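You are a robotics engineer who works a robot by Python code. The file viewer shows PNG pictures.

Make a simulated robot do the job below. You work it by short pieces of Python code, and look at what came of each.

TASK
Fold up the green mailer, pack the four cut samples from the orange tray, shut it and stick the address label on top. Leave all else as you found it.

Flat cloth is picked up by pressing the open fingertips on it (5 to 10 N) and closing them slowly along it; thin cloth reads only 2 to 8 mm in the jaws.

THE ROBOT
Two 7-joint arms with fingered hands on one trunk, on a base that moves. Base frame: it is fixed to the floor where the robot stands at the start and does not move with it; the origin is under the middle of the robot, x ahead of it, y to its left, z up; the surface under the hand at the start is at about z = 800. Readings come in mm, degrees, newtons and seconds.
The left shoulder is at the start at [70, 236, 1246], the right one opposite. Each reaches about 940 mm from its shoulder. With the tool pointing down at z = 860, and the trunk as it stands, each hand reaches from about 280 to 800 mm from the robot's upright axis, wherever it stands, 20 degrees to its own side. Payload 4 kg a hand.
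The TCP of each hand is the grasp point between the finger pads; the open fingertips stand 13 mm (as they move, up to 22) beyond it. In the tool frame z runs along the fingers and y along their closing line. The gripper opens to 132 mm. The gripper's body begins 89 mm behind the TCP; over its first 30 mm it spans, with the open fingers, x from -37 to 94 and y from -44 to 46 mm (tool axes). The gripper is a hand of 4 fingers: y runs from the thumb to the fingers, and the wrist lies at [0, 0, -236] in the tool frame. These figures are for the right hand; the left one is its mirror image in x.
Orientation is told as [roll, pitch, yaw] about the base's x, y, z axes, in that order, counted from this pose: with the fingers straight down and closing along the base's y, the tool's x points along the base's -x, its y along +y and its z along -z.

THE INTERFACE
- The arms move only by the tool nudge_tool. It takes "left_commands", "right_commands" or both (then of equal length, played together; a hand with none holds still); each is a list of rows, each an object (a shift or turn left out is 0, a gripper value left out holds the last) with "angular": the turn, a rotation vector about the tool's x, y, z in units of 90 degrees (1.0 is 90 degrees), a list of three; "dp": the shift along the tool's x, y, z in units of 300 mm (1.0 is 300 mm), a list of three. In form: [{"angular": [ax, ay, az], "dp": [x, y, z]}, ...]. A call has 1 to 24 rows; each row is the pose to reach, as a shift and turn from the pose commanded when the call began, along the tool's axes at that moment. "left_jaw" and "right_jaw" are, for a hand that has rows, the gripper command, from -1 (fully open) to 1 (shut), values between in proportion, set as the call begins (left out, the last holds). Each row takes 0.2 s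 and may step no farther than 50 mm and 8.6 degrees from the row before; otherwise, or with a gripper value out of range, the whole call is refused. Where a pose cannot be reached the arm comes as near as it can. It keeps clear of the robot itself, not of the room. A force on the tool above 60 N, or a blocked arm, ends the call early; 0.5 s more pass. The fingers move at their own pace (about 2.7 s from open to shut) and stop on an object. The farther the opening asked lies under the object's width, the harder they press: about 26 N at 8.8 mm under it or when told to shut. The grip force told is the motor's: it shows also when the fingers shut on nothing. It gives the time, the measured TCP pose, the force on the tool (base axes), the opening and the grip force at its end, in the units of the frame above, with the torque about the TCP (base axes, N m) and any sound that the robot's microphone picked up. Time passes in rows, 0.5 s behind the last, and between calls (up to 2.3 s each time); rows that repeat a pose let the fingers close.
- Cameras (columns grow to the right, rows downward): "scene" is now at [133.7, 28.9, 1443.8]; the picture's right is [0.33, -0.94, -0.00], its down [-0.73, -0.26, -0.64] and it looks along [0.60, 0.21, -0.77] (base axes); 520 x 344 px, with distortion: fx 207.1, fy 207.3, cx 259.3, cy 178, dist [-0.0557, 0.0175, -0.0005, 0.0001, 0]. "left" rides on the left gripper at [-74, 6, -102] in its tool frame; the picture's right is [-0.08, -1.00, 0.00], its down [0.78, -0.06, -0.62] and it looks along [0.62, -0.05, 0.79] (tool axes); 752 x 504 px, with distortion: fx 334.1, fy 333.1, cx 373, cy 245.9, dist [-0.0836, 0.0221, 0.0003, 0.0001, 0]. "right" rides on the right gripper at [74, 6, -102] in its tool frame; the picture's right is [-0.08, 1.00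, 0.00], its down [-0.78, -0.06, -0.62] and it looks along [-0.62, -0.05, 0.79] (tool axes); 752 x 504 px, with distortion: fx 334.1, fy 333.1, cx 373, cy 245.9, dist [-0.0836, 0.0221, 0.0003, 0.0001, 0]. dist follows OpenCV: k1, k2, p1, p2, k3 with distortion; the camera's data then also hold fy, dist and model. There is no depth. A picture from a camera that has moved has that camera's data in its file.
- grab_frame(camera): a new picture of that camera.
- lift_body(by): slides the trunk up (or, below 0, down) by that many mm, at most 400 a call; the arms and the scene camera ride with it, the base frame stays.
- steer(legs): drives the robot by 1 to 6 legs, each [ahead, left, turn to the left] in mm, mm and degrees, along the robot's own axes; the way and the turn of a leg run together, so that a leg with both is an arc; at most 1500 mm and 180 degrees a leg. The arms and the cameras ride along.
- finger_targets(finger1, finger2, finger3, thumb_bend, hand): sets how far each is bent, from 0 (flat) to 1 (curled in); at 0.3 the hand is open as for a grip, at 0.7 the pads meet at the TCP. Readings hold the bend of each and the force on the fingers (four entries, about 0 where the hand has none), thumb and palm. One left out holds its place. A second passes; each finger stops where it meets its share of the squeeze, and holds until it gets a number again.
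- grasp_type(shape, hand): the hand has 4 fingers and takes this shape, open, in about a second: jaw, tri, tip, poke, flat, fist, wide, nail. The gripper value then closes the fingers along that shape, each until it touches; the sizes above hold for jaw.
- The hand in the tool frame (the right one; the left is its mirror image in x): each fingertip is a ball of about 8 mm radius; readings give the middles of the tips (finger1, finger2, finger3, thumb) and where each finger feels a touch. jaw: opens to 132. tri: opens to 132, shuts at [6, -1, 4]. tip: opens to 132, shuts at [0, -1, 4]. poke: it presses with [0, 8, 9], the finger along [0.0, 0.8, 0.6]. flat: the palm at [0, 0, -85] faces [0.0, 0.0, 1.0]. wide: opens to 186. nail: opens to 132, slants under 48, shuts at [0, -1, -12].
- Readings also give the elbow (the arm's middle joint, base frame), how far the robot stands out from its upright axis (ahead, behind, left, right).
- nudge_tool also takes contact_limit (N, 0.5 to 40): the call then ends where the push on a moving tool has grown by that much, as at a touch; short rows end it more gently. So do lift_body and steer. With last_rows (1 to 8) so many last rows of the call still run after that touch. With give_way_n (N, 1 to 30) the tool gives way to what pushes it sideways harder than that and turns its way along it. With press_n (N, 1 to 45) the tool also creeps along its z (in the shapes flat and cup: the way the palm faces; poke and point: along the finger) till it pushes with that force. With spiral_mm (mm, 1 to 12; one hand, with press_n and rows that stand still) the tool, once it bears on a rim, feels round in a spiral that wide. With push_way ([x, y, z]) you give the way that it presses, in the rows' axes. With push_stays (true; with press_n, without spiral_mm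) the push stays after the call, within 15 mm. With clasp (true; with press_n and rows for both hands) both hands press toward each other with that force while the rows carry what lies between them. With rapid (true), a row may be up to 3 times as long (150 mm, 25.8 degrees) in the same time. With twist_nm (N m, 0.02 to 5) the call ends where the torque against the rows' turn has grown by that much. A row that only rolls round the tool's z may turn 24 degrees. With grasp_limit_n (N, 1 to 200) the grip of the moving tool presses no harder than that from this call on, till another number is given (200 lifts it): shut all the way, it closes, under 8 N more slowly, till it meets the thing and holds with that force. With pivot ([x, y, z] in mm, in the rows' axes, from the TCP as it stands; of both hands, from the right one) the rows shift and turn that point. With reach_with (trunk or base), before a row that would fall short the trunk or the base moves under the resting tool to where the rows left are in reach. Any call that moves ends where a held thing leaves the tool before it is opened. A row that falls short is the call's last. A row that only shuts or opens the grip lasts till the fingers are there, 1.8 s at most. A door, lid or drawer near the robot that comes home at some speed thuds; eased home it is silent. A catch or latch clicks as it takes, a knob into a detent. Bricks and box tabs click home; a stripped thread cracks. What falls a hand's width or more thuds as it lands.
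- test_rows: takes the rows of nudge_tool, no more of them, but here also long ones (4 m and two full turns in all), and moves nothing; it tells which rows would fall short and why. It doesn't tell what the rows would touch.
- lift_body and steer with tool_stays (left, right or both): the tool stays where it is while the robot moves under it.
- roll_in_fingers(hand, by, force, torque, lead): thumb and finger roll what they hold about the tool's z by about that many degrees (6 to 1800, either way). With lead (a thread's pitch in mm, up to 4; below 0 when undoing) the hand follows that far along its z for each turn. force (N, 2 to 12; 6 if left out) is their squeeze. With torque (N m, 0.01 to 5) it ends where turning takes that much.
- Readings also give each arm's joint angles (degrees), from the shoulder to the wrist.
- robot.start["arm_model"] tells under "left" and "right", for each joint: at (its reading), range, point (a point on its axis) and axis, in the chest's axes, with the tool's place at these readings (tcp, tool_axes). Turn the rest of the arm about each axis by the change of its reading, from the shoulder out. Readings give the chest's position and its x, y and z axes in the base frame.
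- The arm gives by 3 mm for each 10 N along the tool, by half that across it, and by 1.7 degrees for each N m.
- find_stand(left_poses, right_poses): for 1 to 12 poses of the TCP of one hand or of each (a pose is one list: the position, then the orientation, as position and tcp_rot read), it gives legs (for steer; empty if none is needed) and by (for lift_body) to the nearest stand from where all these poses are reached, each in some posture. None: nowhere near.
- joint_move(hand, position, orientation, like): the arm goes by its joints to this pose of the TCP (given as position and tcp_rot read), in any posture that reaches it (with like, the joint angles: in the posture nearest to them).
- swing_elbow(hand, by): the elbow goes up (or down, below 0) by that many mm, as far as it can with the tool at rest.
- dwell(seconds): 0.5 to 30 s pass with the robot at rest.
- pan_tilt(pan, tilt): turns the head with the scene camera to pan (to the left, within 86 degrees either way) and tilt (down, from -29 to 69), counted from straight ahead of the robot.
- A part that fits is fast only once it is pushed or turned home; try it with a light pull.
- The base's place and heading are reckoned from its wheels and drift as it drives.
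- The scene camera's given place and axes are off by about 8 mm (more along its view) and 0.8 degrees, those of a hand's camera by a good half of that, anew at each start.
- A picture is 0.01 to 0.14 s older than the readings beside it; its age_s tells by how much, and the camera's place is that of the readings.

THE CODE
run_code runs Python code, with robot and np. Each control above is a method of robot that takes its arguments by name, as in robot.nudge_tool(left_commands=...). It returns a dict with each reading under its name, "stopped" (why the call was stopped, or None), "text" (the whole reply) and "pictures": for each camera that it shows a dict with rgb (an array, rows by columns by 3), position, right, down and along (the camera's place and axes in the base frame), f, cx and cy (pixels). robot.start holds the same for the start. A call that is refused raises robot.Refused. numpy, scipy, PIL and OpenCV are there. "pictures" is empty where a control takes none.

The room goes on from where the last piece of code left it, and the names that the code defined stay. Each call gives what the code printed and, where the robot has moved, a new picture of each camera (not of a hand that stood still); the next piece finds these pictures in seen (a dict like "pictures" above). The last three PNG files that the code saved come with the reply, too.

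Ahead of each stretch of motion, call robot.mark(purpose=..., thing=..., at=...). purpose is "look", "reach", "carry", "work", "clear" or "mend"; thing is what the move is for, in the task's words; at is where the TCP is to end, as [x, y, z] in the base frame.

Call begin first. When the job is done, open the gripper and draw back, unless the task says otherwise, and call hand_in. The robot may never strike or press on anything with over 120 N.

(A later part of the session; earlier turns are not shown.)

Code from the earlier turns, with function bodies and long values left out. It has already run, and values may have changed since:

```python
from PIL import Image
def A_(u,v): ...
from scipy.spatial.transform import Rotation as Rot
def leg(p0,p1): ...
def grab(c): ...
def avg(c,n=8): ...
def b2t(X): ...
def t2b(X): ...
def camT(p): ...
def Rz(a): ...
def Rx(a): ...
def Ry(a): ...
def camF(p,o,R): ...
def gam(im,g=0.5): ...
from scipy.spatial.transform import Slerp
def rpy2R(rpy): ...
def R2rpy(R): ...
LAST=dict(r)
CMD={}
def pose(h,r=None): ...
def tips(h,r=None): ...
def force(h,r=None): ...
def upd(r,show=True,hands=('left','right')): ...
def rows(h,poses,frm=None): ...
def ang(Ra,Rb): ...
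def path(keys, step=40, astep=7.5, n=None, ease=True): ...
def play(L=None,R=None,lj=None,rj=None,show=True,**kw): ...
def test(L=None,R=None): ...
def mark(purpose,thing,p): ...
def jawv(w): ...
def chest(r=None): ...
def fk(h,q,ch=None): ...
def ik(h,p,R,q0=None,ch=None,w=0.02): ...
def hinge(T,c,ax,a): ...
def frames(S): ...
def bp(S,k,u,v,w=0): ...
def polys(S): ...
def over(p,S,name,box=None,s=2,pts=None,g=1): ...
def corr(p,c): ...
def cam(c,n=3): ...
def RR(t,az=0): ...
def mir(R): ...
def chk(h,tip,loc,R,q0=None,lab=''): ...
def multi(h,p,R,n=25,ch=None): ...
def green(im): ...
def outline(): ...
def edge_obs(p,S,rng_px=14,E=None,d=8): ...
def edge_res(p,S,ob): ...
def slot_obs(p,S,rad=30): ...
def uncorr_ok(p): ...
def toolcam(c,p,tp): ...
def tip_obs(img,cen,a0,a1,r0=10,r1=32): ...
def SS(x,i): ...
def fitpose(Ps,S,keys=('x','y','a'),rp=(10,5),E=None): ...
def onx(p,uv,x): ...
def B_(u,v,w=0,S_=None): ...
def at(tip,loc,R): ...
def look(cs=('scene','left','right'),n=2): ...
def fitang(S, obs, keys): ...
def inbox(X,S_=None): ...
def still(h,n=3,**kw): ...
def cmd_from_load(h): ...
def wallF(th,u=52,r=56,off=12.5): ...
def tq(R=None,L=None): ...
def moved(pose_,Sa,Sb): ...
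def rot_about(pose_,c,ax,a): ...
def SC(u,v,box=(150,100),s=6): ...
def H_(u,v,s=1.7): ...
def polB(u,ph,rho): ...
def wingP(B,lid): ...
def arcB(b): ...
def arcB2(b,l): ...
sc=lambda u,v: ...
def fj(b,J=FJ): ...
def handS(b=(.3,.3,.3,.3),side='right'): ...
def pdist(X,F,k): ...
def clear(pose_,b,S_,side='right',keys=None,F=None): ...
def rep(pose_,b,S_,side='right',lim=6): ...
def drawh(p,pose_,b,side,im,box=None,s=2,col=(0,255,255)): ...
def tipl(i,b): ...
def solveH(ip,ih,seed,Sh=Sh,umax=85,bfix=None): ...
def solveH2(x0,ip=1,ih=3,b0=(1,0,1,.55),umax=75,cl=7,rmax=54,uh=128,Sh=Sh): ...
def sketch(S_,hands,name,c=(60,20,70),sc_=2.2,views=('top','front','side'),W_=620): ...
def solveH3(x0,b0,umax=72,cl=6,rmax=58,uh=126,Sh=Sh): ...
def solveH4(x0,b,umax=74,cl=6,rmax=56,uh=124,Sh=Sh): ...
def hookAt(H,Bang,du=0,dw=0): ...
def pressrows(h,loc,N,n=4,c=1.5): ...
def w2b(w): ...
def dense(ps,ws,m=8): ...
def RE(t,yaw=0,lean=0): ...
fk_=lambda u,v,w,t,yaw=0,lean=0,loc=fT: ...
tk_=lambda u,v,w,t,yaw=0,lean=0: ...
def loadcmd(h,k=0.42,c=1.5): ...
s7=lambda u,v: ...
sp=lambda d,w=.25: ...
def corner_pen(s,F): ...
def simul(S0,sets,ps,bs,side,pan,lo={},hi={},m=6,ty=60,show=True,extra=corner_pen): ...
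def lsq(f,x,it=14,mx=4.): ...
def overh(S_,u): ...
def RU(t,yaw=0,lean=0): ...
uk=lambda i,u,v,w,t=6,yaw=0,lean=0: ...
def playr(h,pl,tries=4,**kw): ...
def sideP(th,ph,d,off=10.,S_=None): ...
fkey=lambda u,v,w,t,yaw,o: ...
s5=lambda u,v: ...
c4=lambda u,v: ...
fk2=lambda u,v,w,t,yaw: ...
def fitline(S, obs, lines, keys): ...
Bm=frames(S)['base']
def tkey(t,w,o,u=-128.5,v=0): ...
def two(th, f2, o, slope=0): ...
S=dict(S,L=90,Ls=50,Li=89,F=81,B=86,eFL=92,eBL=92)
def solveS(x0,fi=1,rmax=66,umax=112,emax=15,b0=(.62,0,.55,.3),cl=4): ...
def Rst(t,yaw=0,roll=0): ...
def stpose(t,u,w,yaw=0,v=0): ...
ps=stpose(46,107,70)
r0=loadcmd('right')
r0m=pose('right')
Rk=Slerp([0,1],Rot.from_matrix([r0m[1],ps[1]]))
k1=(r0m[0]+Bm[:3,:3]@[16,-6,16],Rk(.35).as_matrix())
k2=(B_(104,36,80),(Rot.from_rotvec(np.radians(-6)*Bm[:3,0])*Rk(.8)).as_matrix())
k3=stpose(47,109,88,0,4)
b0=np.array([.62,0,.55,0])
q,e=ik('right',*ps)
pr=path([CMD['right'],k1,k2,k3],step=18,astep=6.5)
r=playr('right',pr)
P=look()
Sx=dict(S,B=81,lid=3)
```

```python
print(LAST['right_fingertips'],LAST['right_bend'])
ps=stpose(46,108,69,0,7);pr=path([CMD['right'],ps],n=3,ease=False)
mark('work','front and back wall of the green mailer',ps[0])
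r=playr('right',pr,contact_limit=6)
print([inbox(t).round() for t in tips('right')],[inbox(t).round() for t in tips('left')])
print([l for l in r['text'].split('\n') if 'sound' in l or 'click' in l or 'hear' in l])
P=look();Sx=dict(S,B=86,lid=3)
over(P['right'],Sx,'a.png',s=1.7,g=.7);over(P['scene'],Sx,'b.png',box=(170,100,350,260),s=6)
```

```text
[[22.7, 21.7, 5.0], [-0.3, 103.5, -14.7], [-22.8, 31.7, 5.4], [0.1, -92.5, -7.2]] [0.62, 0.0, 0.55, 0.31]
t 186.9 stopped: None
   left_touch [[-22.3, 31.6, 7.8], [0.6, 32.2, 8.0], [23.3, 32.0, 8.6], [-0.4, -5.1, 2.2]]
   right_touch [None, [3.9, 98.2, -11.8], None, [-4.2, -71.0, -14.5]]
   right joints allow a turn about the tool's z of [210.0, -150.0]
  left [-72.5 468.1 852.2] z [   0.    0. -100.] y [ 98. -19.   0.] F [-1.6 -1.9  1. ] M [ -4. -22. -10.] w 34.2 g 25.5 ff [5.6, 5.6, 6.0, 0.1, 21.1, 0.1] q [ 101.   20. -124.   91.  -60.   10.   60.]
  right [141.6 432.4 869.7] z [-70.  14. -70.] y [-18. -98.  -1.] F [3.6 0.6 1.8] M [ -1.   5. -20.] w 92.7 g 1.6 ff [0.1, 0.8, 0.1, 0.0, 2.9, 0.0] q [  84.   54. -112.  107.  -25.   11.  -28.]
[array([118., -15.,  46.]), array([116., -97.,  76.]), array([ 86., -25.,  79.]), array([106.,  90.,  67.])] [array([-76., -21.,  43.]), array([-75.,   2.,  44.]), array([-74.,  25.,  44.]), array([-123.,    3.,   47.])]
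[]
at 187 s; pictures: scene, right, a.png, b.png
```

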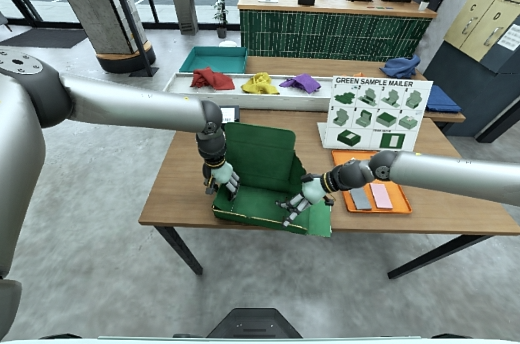

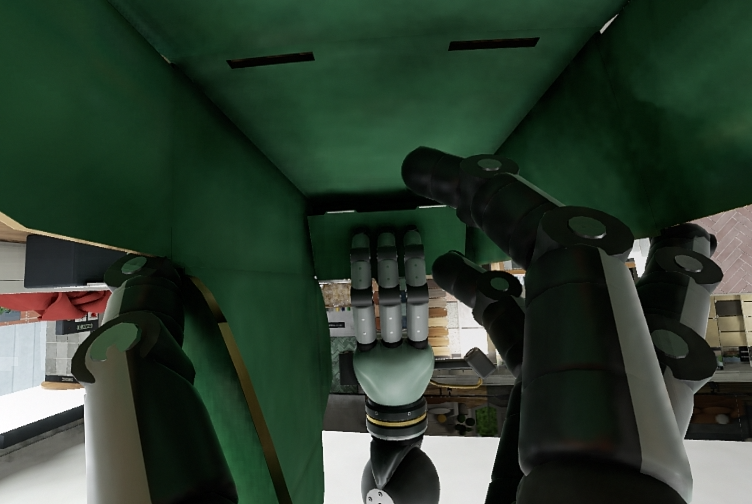

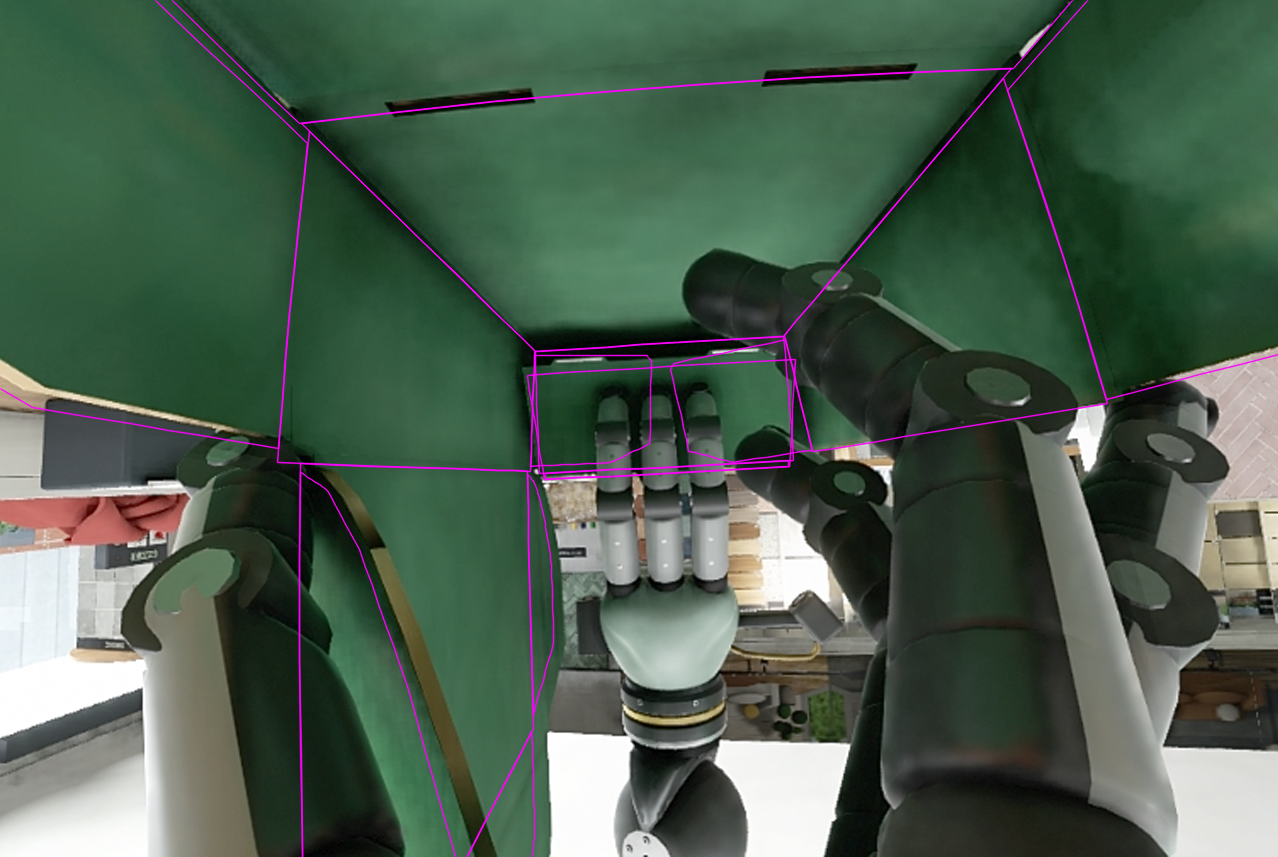

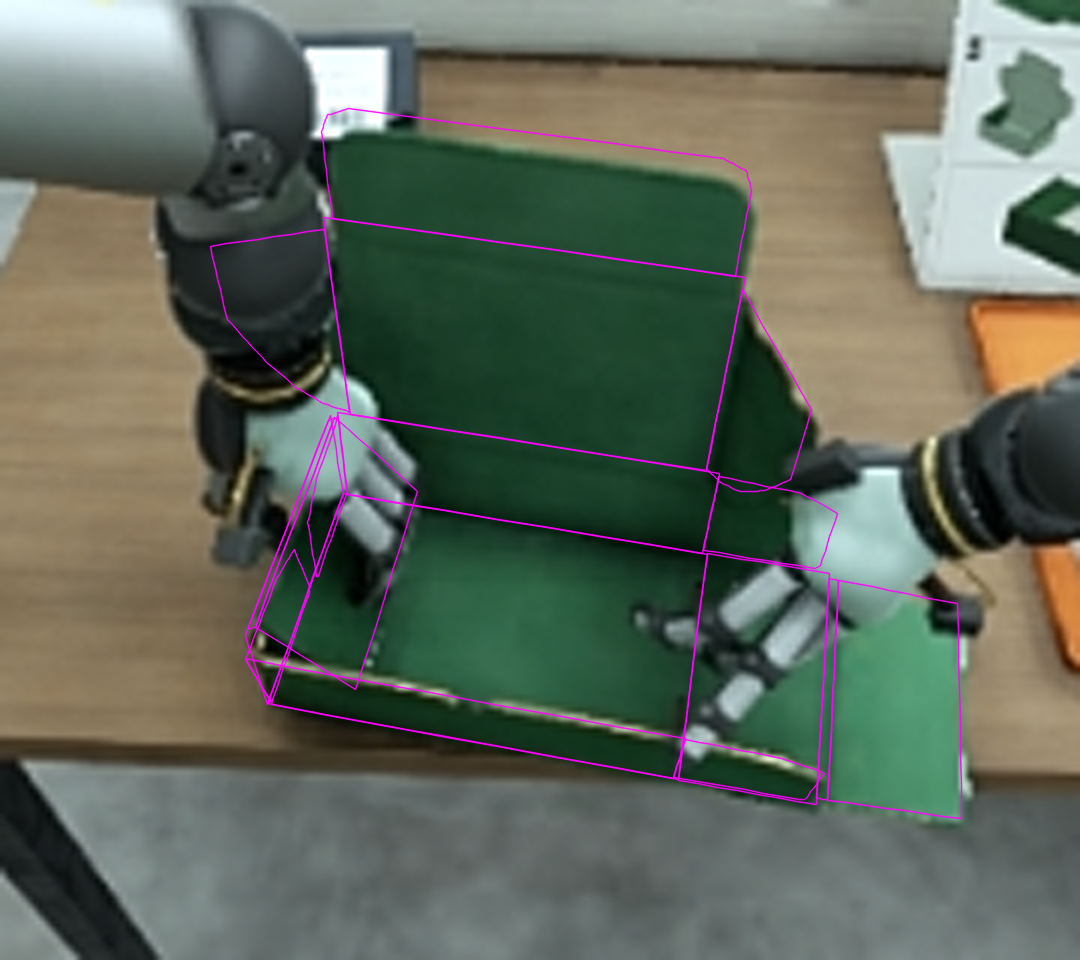

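```python
snd=lambda r:print('sounds:',[l for l in r['text'].split('\n') if 'sound' in l or 'click' in l or 'hear' in l])
r=playr('left',[CMD['left']]*2,grasp_limit_n=4);snd(r)
r=robot.finger_targets(finger2=.13,hand='right');upd(r);snd(r)
print([inbox(t).round() for t in tips('right')],[inbox(t).round() for t in tips('left')],r['right_bend'])
P=look();Sx=dict(S,B=88,F=88,lid=3)
over(P['right'],Sx,'a.png',s=1.7,g=.7);over(P['scene'],Sx,'b.png',box=(170,100,350,260),s=6);Image.fromarray(over(P['left'],None,None,box=(380,0,500,80),s=10,g=.6)).save('c.png')
```

```text
resume: stopped in row 2 (right hand): the held thing left the tool;
t 188.9 stopped: None
   left_touch [[-23.5, 31.2, 7.9], [0.0, 32.3, 8.7], [23.0, 31.9, 8.1], [-0.3, -5.3, 3.5]]
   right_touch [None, [3.6, 97.6, -10.9], None, [-5.2, -74.3, -16.8]]
   left joints allow a turn about the tool's z of [240.0, -120.0]
  left [-71.3 468.5 850.7] z [   0.    1. -100.] y [ 98. -18.   0.] F [-0.4  3.3  7.5] M [ -1. -13.   3.] w 32.7 g 4.2 ff [1.8, 1.9, 1.9, 0.0, 4.7, 0.0] q [ 101.   20. -124.   91.  -60.   10.   60.]
  right [142.  431.9 870. ] z [-71.  13. -70.] y [-18. -98.   0.] F [ 2.2 -0.2  2.4] M [ -4.   2. -10.] w 98.9 g 1.7 ff [0.0, 1.4, 0.0, 0.0, 2.1, 0.0] q [  84.   54. -112.  107.  -25.   11.  -28.]
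sounds: []
t 189.9 stopped: None
   left_mean force [-0.91, 2.05, 7.4]
   left_touch [[-23.5, 30.6, 9.2], [-0.2, 32.0, 9.6], [23.3, 32.3, 8.1], [1.0, -6.3, 3.5]]
   right_mean force [0.29, -0.65, 0.93]
   right_touch [None, [4.3, 97.8, -11.2], None, None]
  left [-71.4 468.5 850.6] z [   0.    1. -100.] y [ 98. -18.   0.] F [-0.2  3.   7.1] M [  2. -12.   6.] w 32.7 g 3.6 ff [1.9, 1.9, 1.9, 0.0, 4.2, 0.0] q [ 101.   20. -124.   91.  -60.   10.   60.]
  right [141.  431.7 870.2] z [-70.  13. -70.] y [-18. -98.   0.] F [ 1.  -0.7  1.8] M [-11.   3.   5.] w 104.3 g 0.6 ff [0.0, 1.7, 0.0, 0.1, 0.1, 0.0] q [  84.   54. -112.  107.  -25.   12.  -28.]
sounds: []
[array([117., -16.,  47.]), array([114., -99.,  76.]), array([ 85., -26.,  79.]), array([111., 100.,  73.])] [array([-75., -20.,  42.]), array([-74.,   3.,  42.]), array([-74.,  25.,  41.]), array([-125.,    3.,   44.])] [0.62, 0.0, 0.55, 0.31]
at 190 s; pictures: scene, right, a.png, b.png, c.png
```

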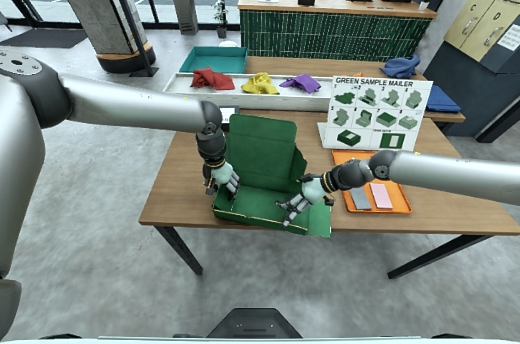

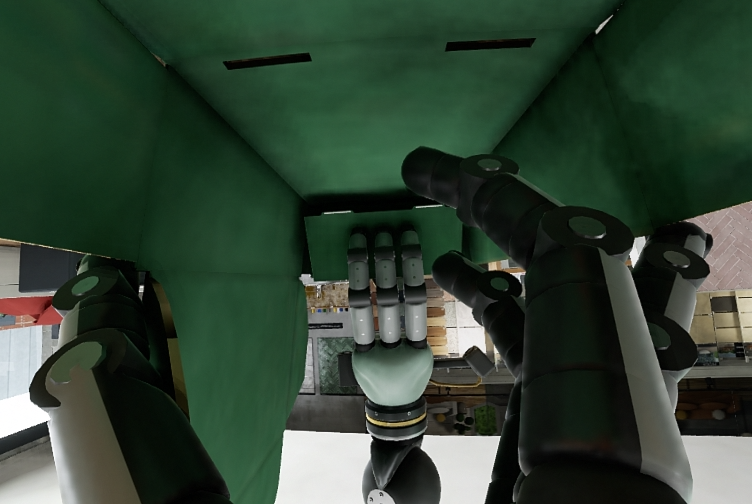

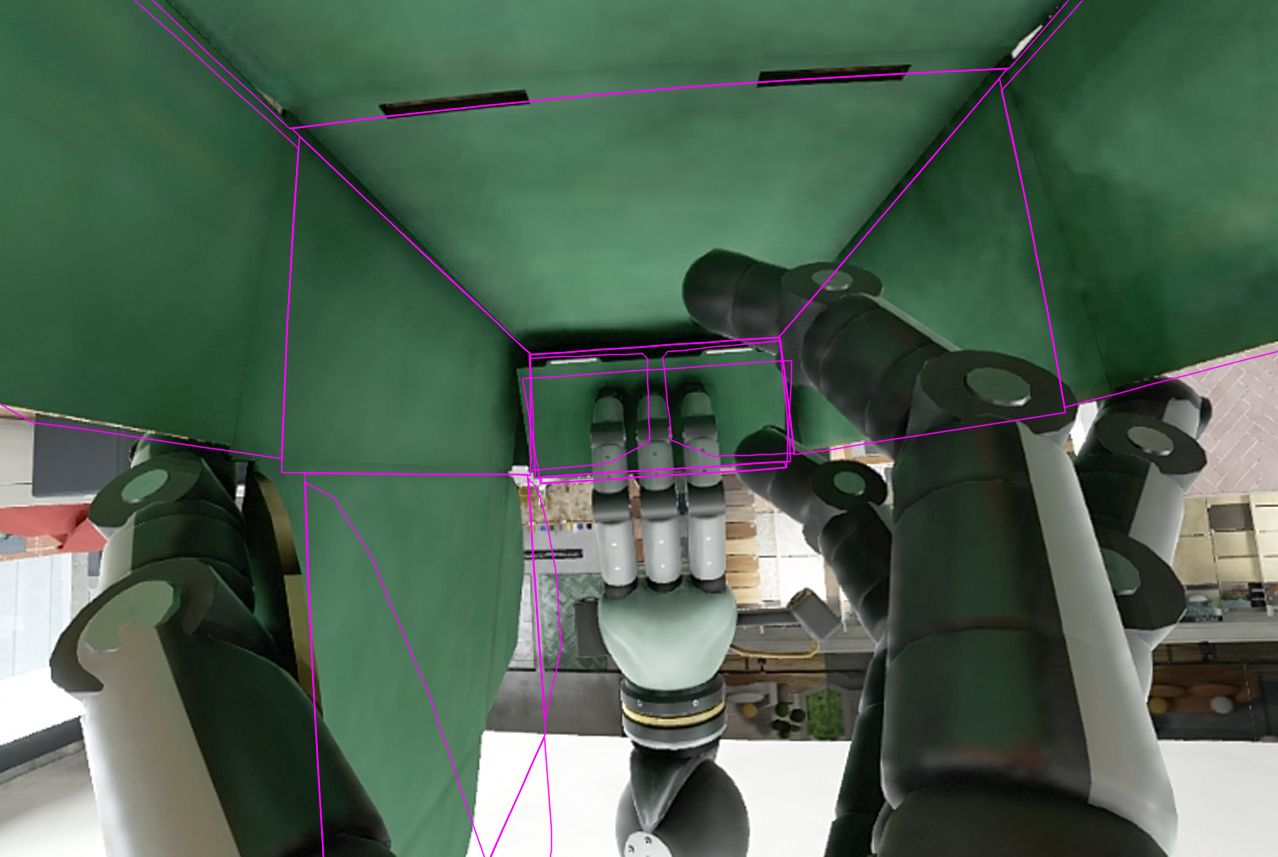

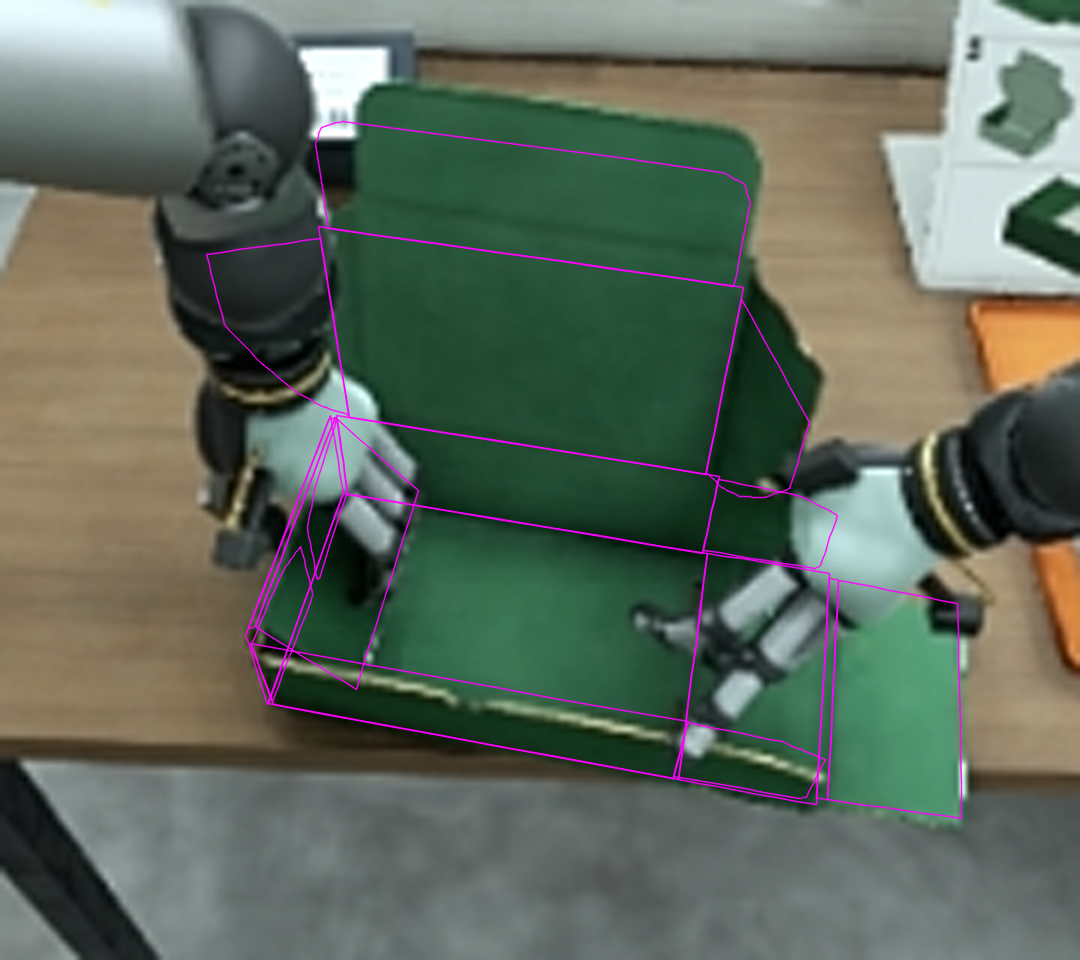

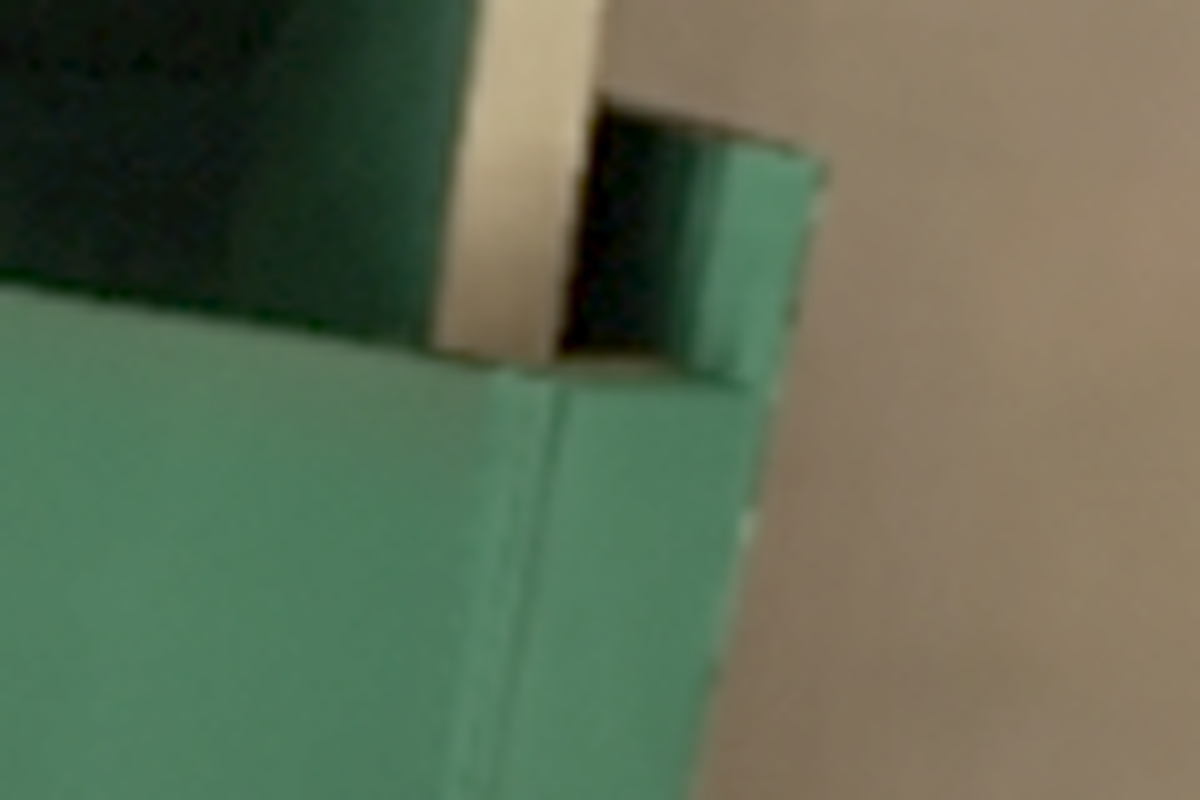

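```python
print(LAST['right_fingertips'])
p,R=CMD['right'];r=play(R=[(p+[0,0,-3],R)],grasp_limit_n=9,show=False);print(r['stopped'])
r=robot.finger_targets(finger2=.14,thumb_bend=.22,hand='right');upd(r);snd(r)
print([inbox(t).round() for t in tips('right')],[inbox(t).round() for t in tips('left')],r['right_bend'],r['right_fingertips'])
P=look()
over(P['right'],Sx,'a.png',s=1.7,g=.7);over(P['scene'],Sx,'b.png',box=(170,100,350,260),s=6);Image.fromarray(over(P['left'],None,None,box=(380,0,500,80),s=10,g=.6)).save('c.png')
```

```text
[[22.7, 21.7, 5.0], [-0.1, 104.2, -12.8], [-22.8, 31.7, 5.4], [-0.3, -94.6, -8.9]]
None
t 191.5 stopped: None
   left_mean force [-1.14, 2.17, 6.77]
   left_touch [[-23.0, 30.9, 9.2], [-0.3, 31.9, 8.9], [22.5, 31.2, 9.2], [-0.7, -5.6, 4.3]]
   right_mean force [0.98, -1.23, 3.29]
   right_touch [None, [3.2, 99.7, -12.9], None, None]
  left [-71.5 468.4 850.5] z [   0.    1. -100.] y [ 98. -18.   0.] F [-0.7  2.   7.6] M [  2. -16.   1.] w 32.7 g 4.1 ff [1.8, 1.8, 1.9, 0.0, 3.9, 0.0] q [ 101.   20. -124.   91.  -60.   10.   60.]
  right [140.5 432.8 868.4] z [-71.  12. -70.] y [-18. -98.   1.] F [ 0.4 -2.4  3.9] M [-31.   4.   3.] w 111.0 g 1.8 ff [0.0, 3.8, 0.1, 0.0, 0.3, 0.0] q [  84.   53. -112.  106.  -25.   12.  -28.]
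sounds: []
[array([117., -15.,  45.]), array([114., -98.,  75.]), array([ 85., -25.,  78.]), array([114., 107.,  74.])] [array([-75., -20.,  42.]), array([-74.,   3.,  42.]), array([-74.,  25.,  41.]), array([-125.,    3.,   44.])] [0.62, 0.0, 0.55, 0.26] [[22.7, 21.7, 5.0], [-0.2, 104.2, -13.1], [-22.8, 31.7, 5.4], [0.2, -100.7, -14.0]]
at 192 s; pictures: scene, right, a.png, b.png, c.png
```

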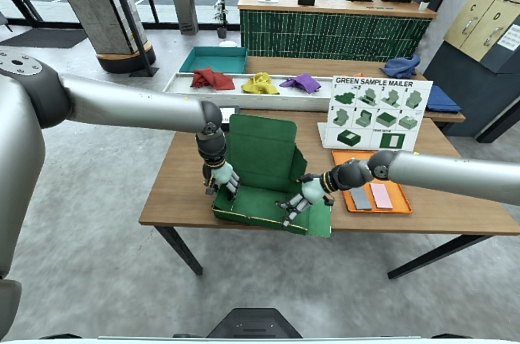

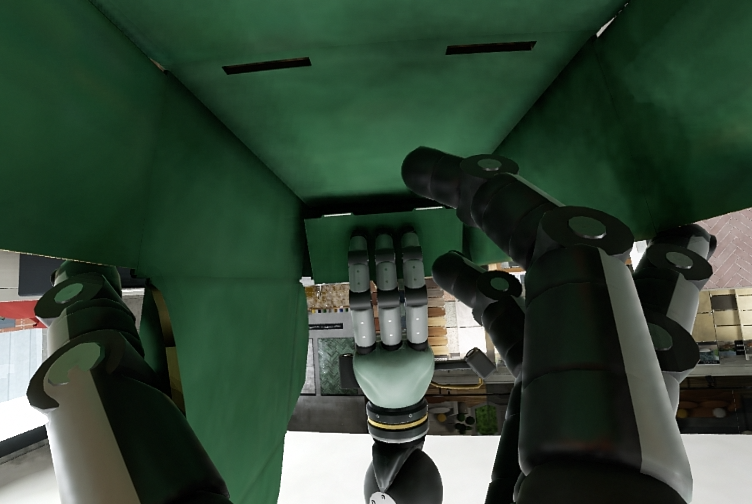

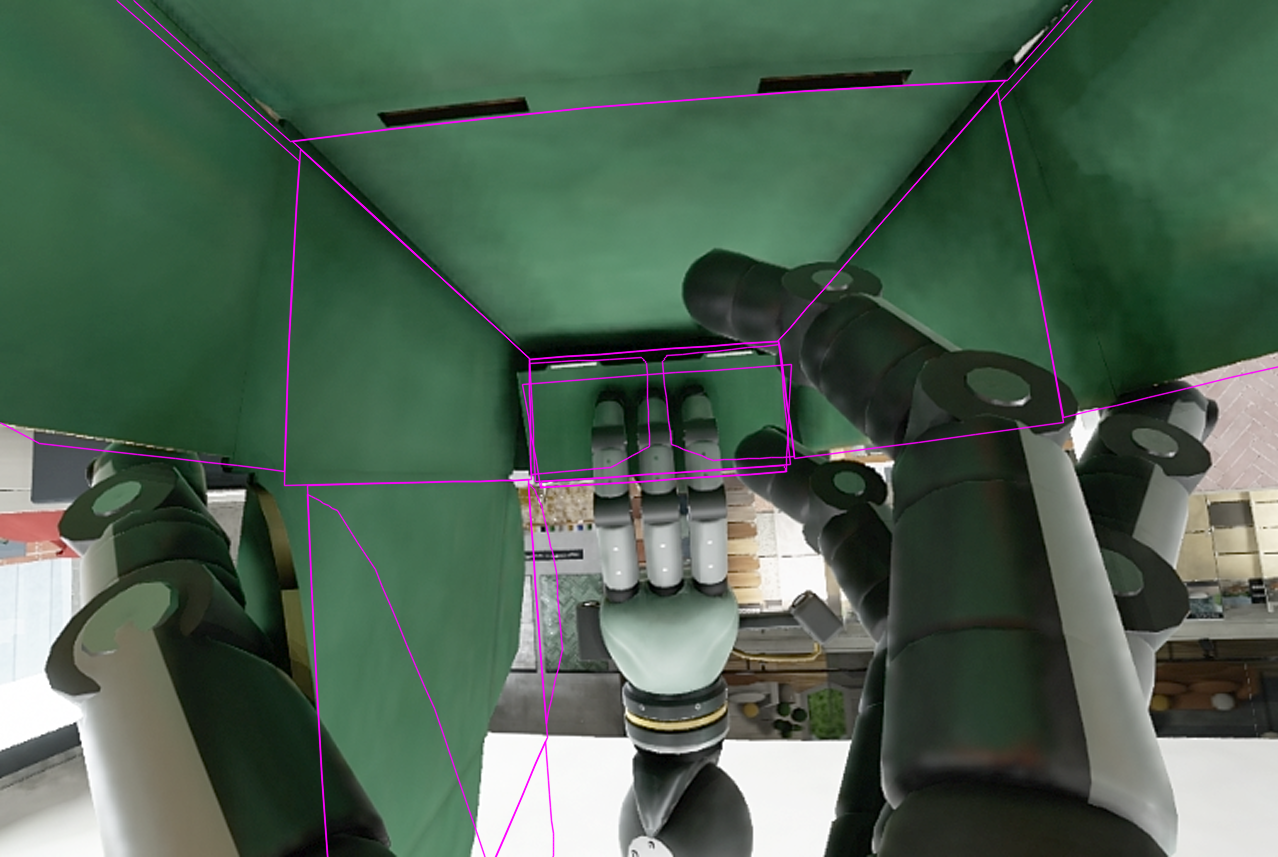

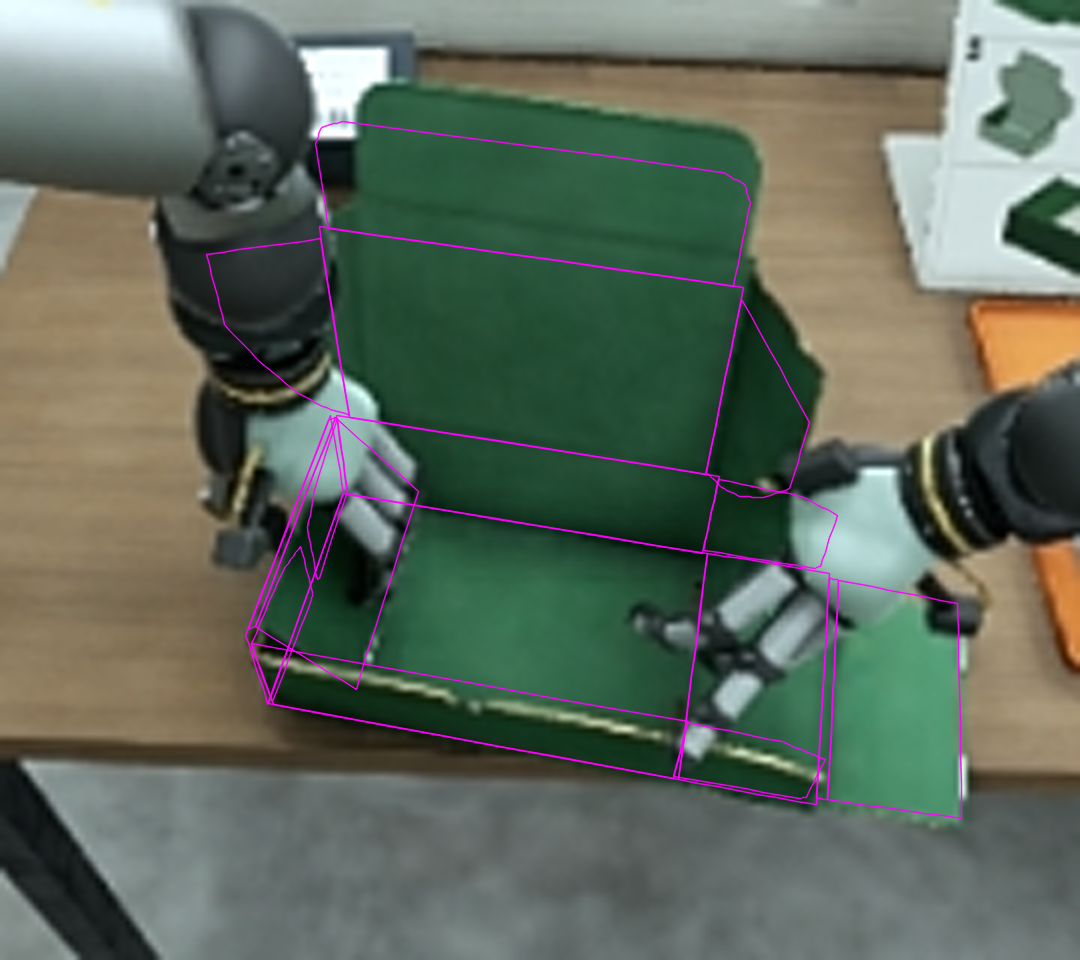

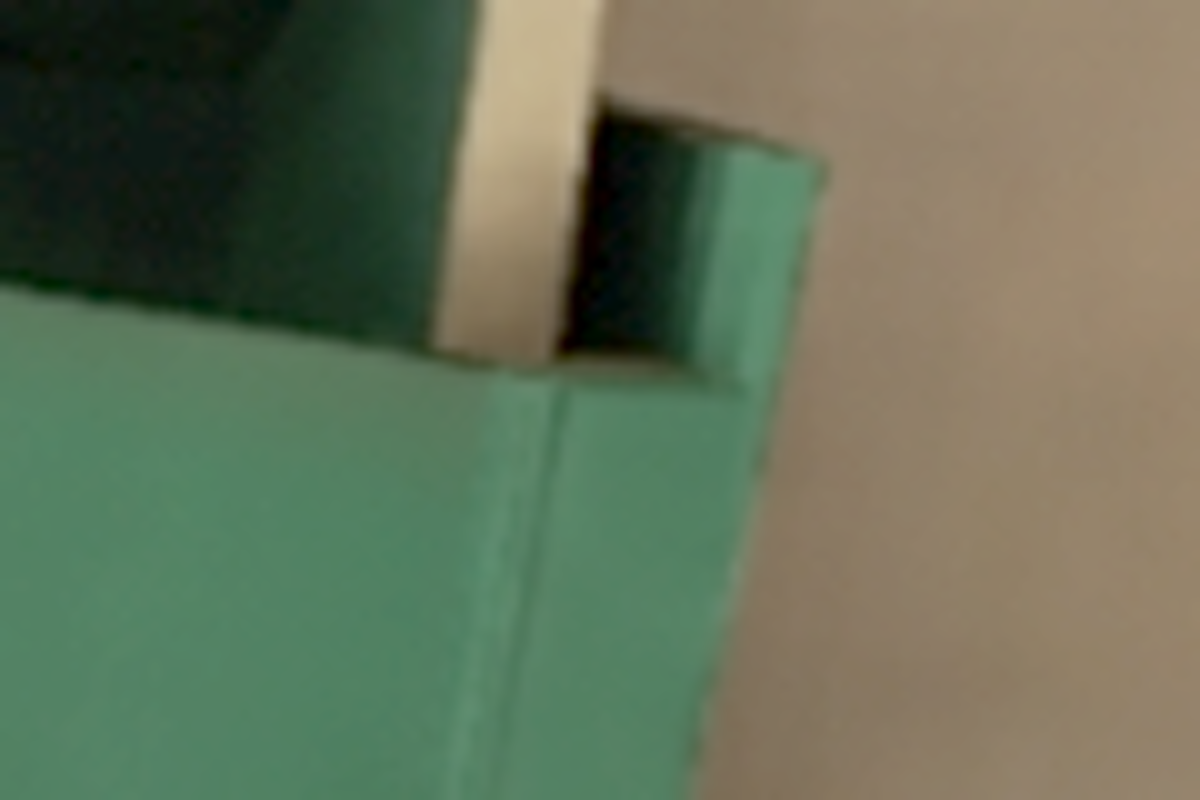

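```python
vax=Bm[:3,1];pL,RL=CMD['left'];pR,RR_=CMD['right']
Lr=[(pL+[0,0,6],RL)]*5;Rr_=[(pR,RR_)]+[(pR+vax*d,RR_) for d in(2,5,8,10)]
r=play(L=Lr,R=Rr_,grasp_limit_n=3.5);snd(r)
print([inbox(t).round() for t in tips('right')],[inbox(t).round() for t in tips('left')],r['right_bend'],r['right_fingertips'])
P=look()
over(P['right'],Sx,'a.png',s=1.7,g=.7);over(P['scene'],Sx,'b.png',box=(170,100,350,260),s=6);Image.fromarray(over(P['left'],None,None,box=(380,0,500,80),s=10,g=.6)).save('c.png')
```

```text
t 193.4 stopped: None
   left_touch [[-22.8, 31.9, 8.3], [0.1, 31.0, 9.0], [22.8, 31.5, 10.4], [-0.3, -6.3, 2.5]]
   right_touch [None, [5.0, 101.1, -13.6], None, None]
   left joints allow a turn about the tool's z of [240.0, -120.0]
   right joints allow a turn about the tool's z of [210.0, -150.0]
  left [-73.5 464.8 852.8] z [   0.   -0. -100.] y [ 98. -19.   0.] F [ 0.3 -0.5 -0.1] M [-0. -3.  5.] w 33.7 g 3.6 ff [1.3, 0.9, 0.5, 0.1, 2.6, 0.1] q [ 101.   20. -123.   92.  -60.   10.   60.]
  right [143.1 441.6 867.6] z [-70.  12. -70.] y [-18. -98.   1.] F [ 0.6 -1.9  3.2] M [-20.   1.   3.] w 110.5 g 1.6 ff [0.1, 2.3, 0.0, 0.1, 0.0, 0.0] q [  84.   53. -112.  105.  -25.   13.  -28.]
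sounds: []
[array([117.,  -6.,  44.]), array([117., -91.,  76.]), array([ 85., -16.,  77.]), array([114., 117.,  72.])] [array([-75., -25.,  44.]), array([-75.,  -1.,  44.]), array([-75.,  21.,  43.]), array([-126.,   -1.,   46.])] [0.62, 0.0, 0.55, 0.24] [[22.7, 21.7, 5.0], [-0.4, 106.9, -16.2], [-22.8, 31.7, 5.4], [0.1, -101.2, -12.9]]
at 193 s; pictures: scene, right, a.png, b.png, c.png
```

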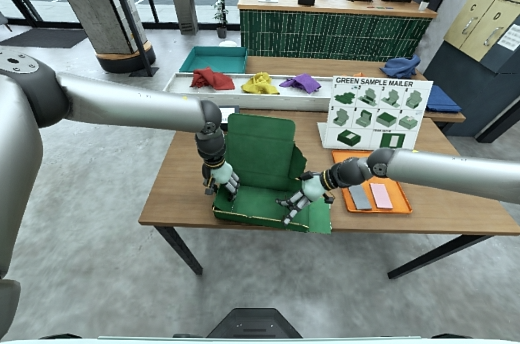

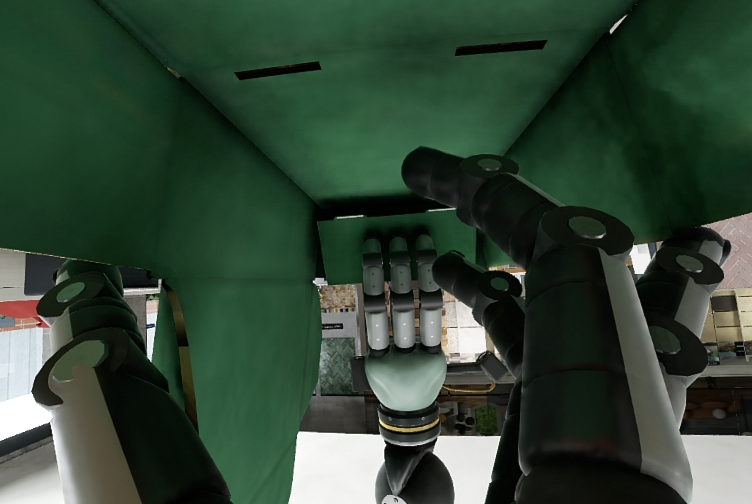

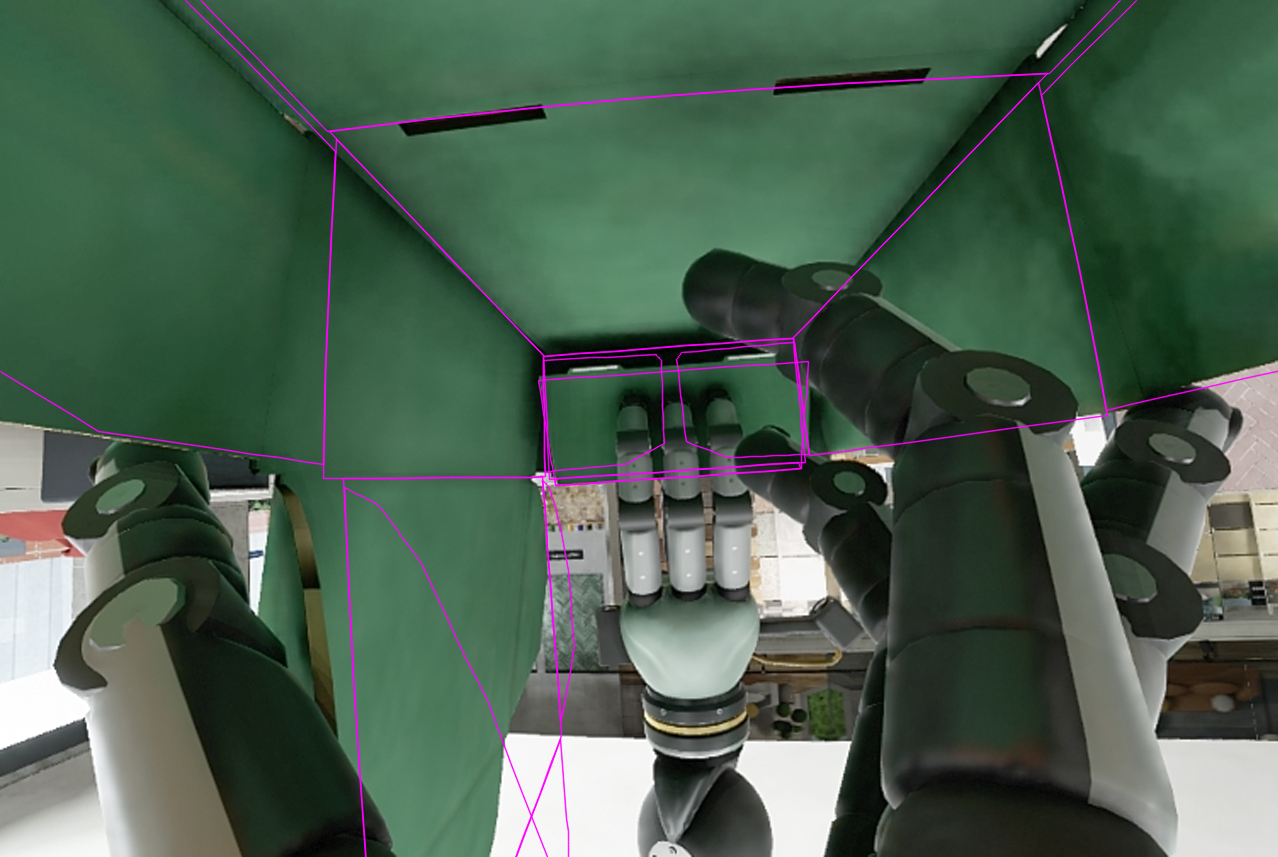

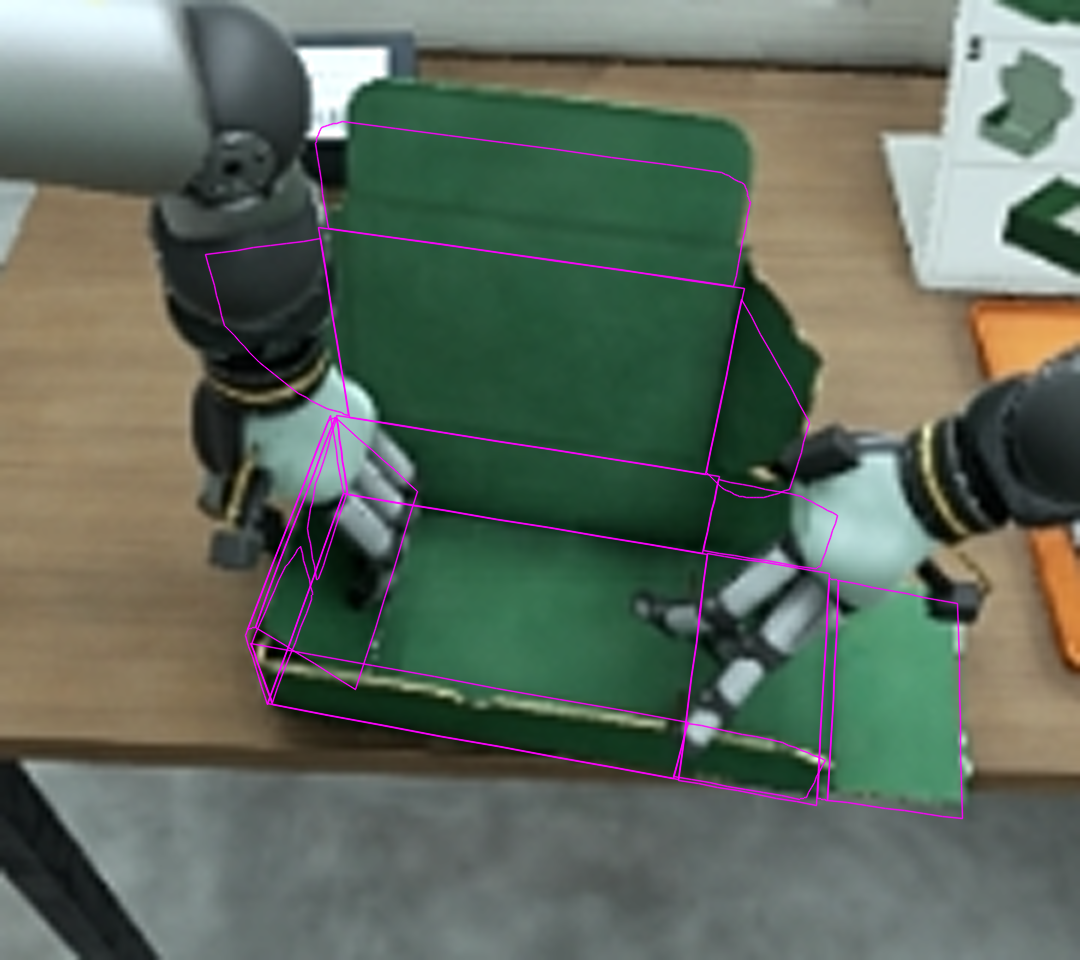

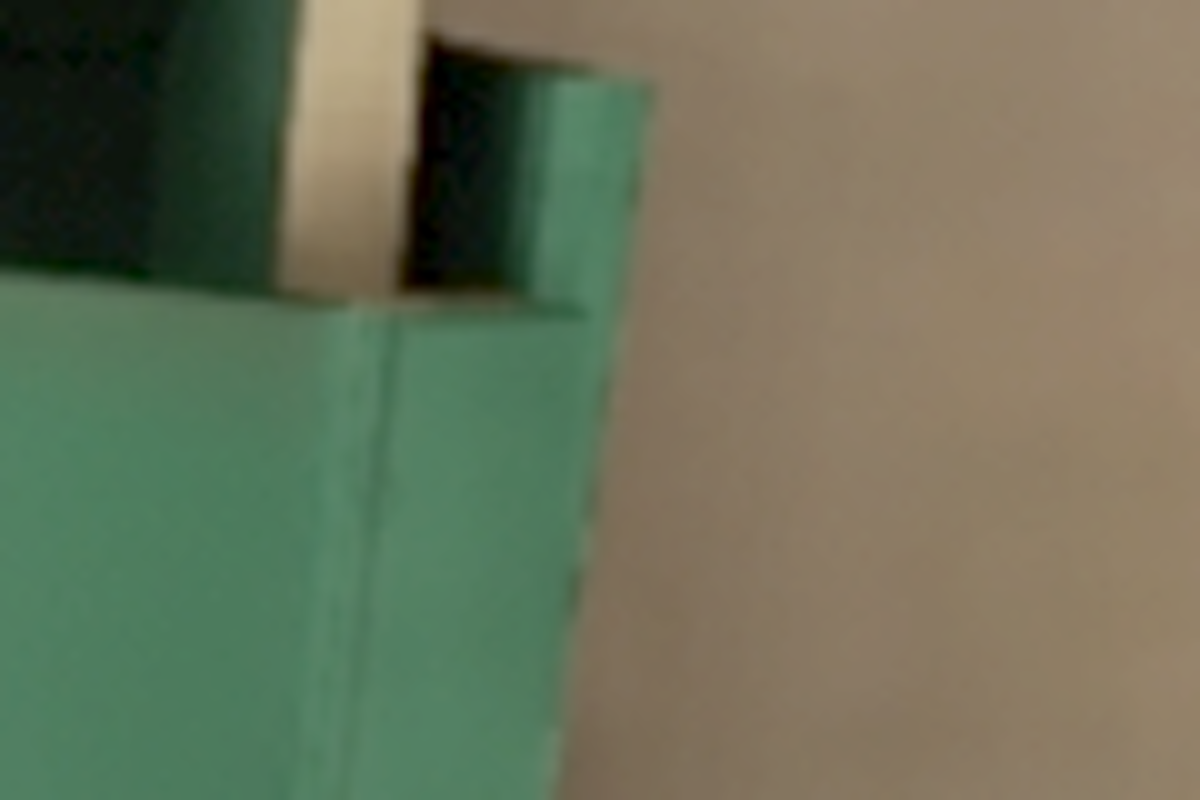

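```python
s6=lambda u,v:SC(u,v,(170,100),6)
obs=[(P['right'],'base',(113,57),H_(404,129)),(P['right'],'base',(113,25),H_(545,111)),(P['right'],'base',(113,-25),H_(777,88)),(P['right'],'base',(113,-57),H_(926,75)),(P['left'],'L',(-196,-78),SC(600,78,(380,0),10)),(P['right'],'B',(116,153),H_(262,463)),(P['right'],'eFR',(116,-150),H_(1143,400)),(P['right'],'Li',(-276,71),H_(541,376)),(P['scene'],'F',(-116,-151),s6(259,658))]
S=fitang(dict(S,B=80,F=80,lid=3),obs,['x','y','a','F','B','Li']);Bm=frames(S)['base'];uax=Bm[:3,0];vax=Bm[:3,1]
print([inbox(t).round() for t in tips('right')],[inbox(t).round() for t in tips('left')])
over(P['right'],S,'a.png',s=1.7,g=.7);over(P['left'],S,'b.png',s=1.7,g=.7)
```

```text
{'x': 40.0, 'y': 446.1, 'a': -8.8, 'F': 81.7, 'B': 80.9, 'Li': 92.2} [ 2.3  3.8  1.7  3.8  1.   3.6  1.3  4.4 -5.5  0.9 -1.   8.7  0.1  1.   0.1  0.  -0.8  0.9]
[array([114., -11.,  44.]), array([111., -96.,  76.]), array([ 82., -20.,  77.]), array([115., 112.,  72.])] [array([-79., -23.,  44.]), array([-78.,  -0.,  44.]), array([-77.,  23.,  43.]), array([-129.,    2.,   46.])]
at 193 s; pictures: a.png, b.png
```

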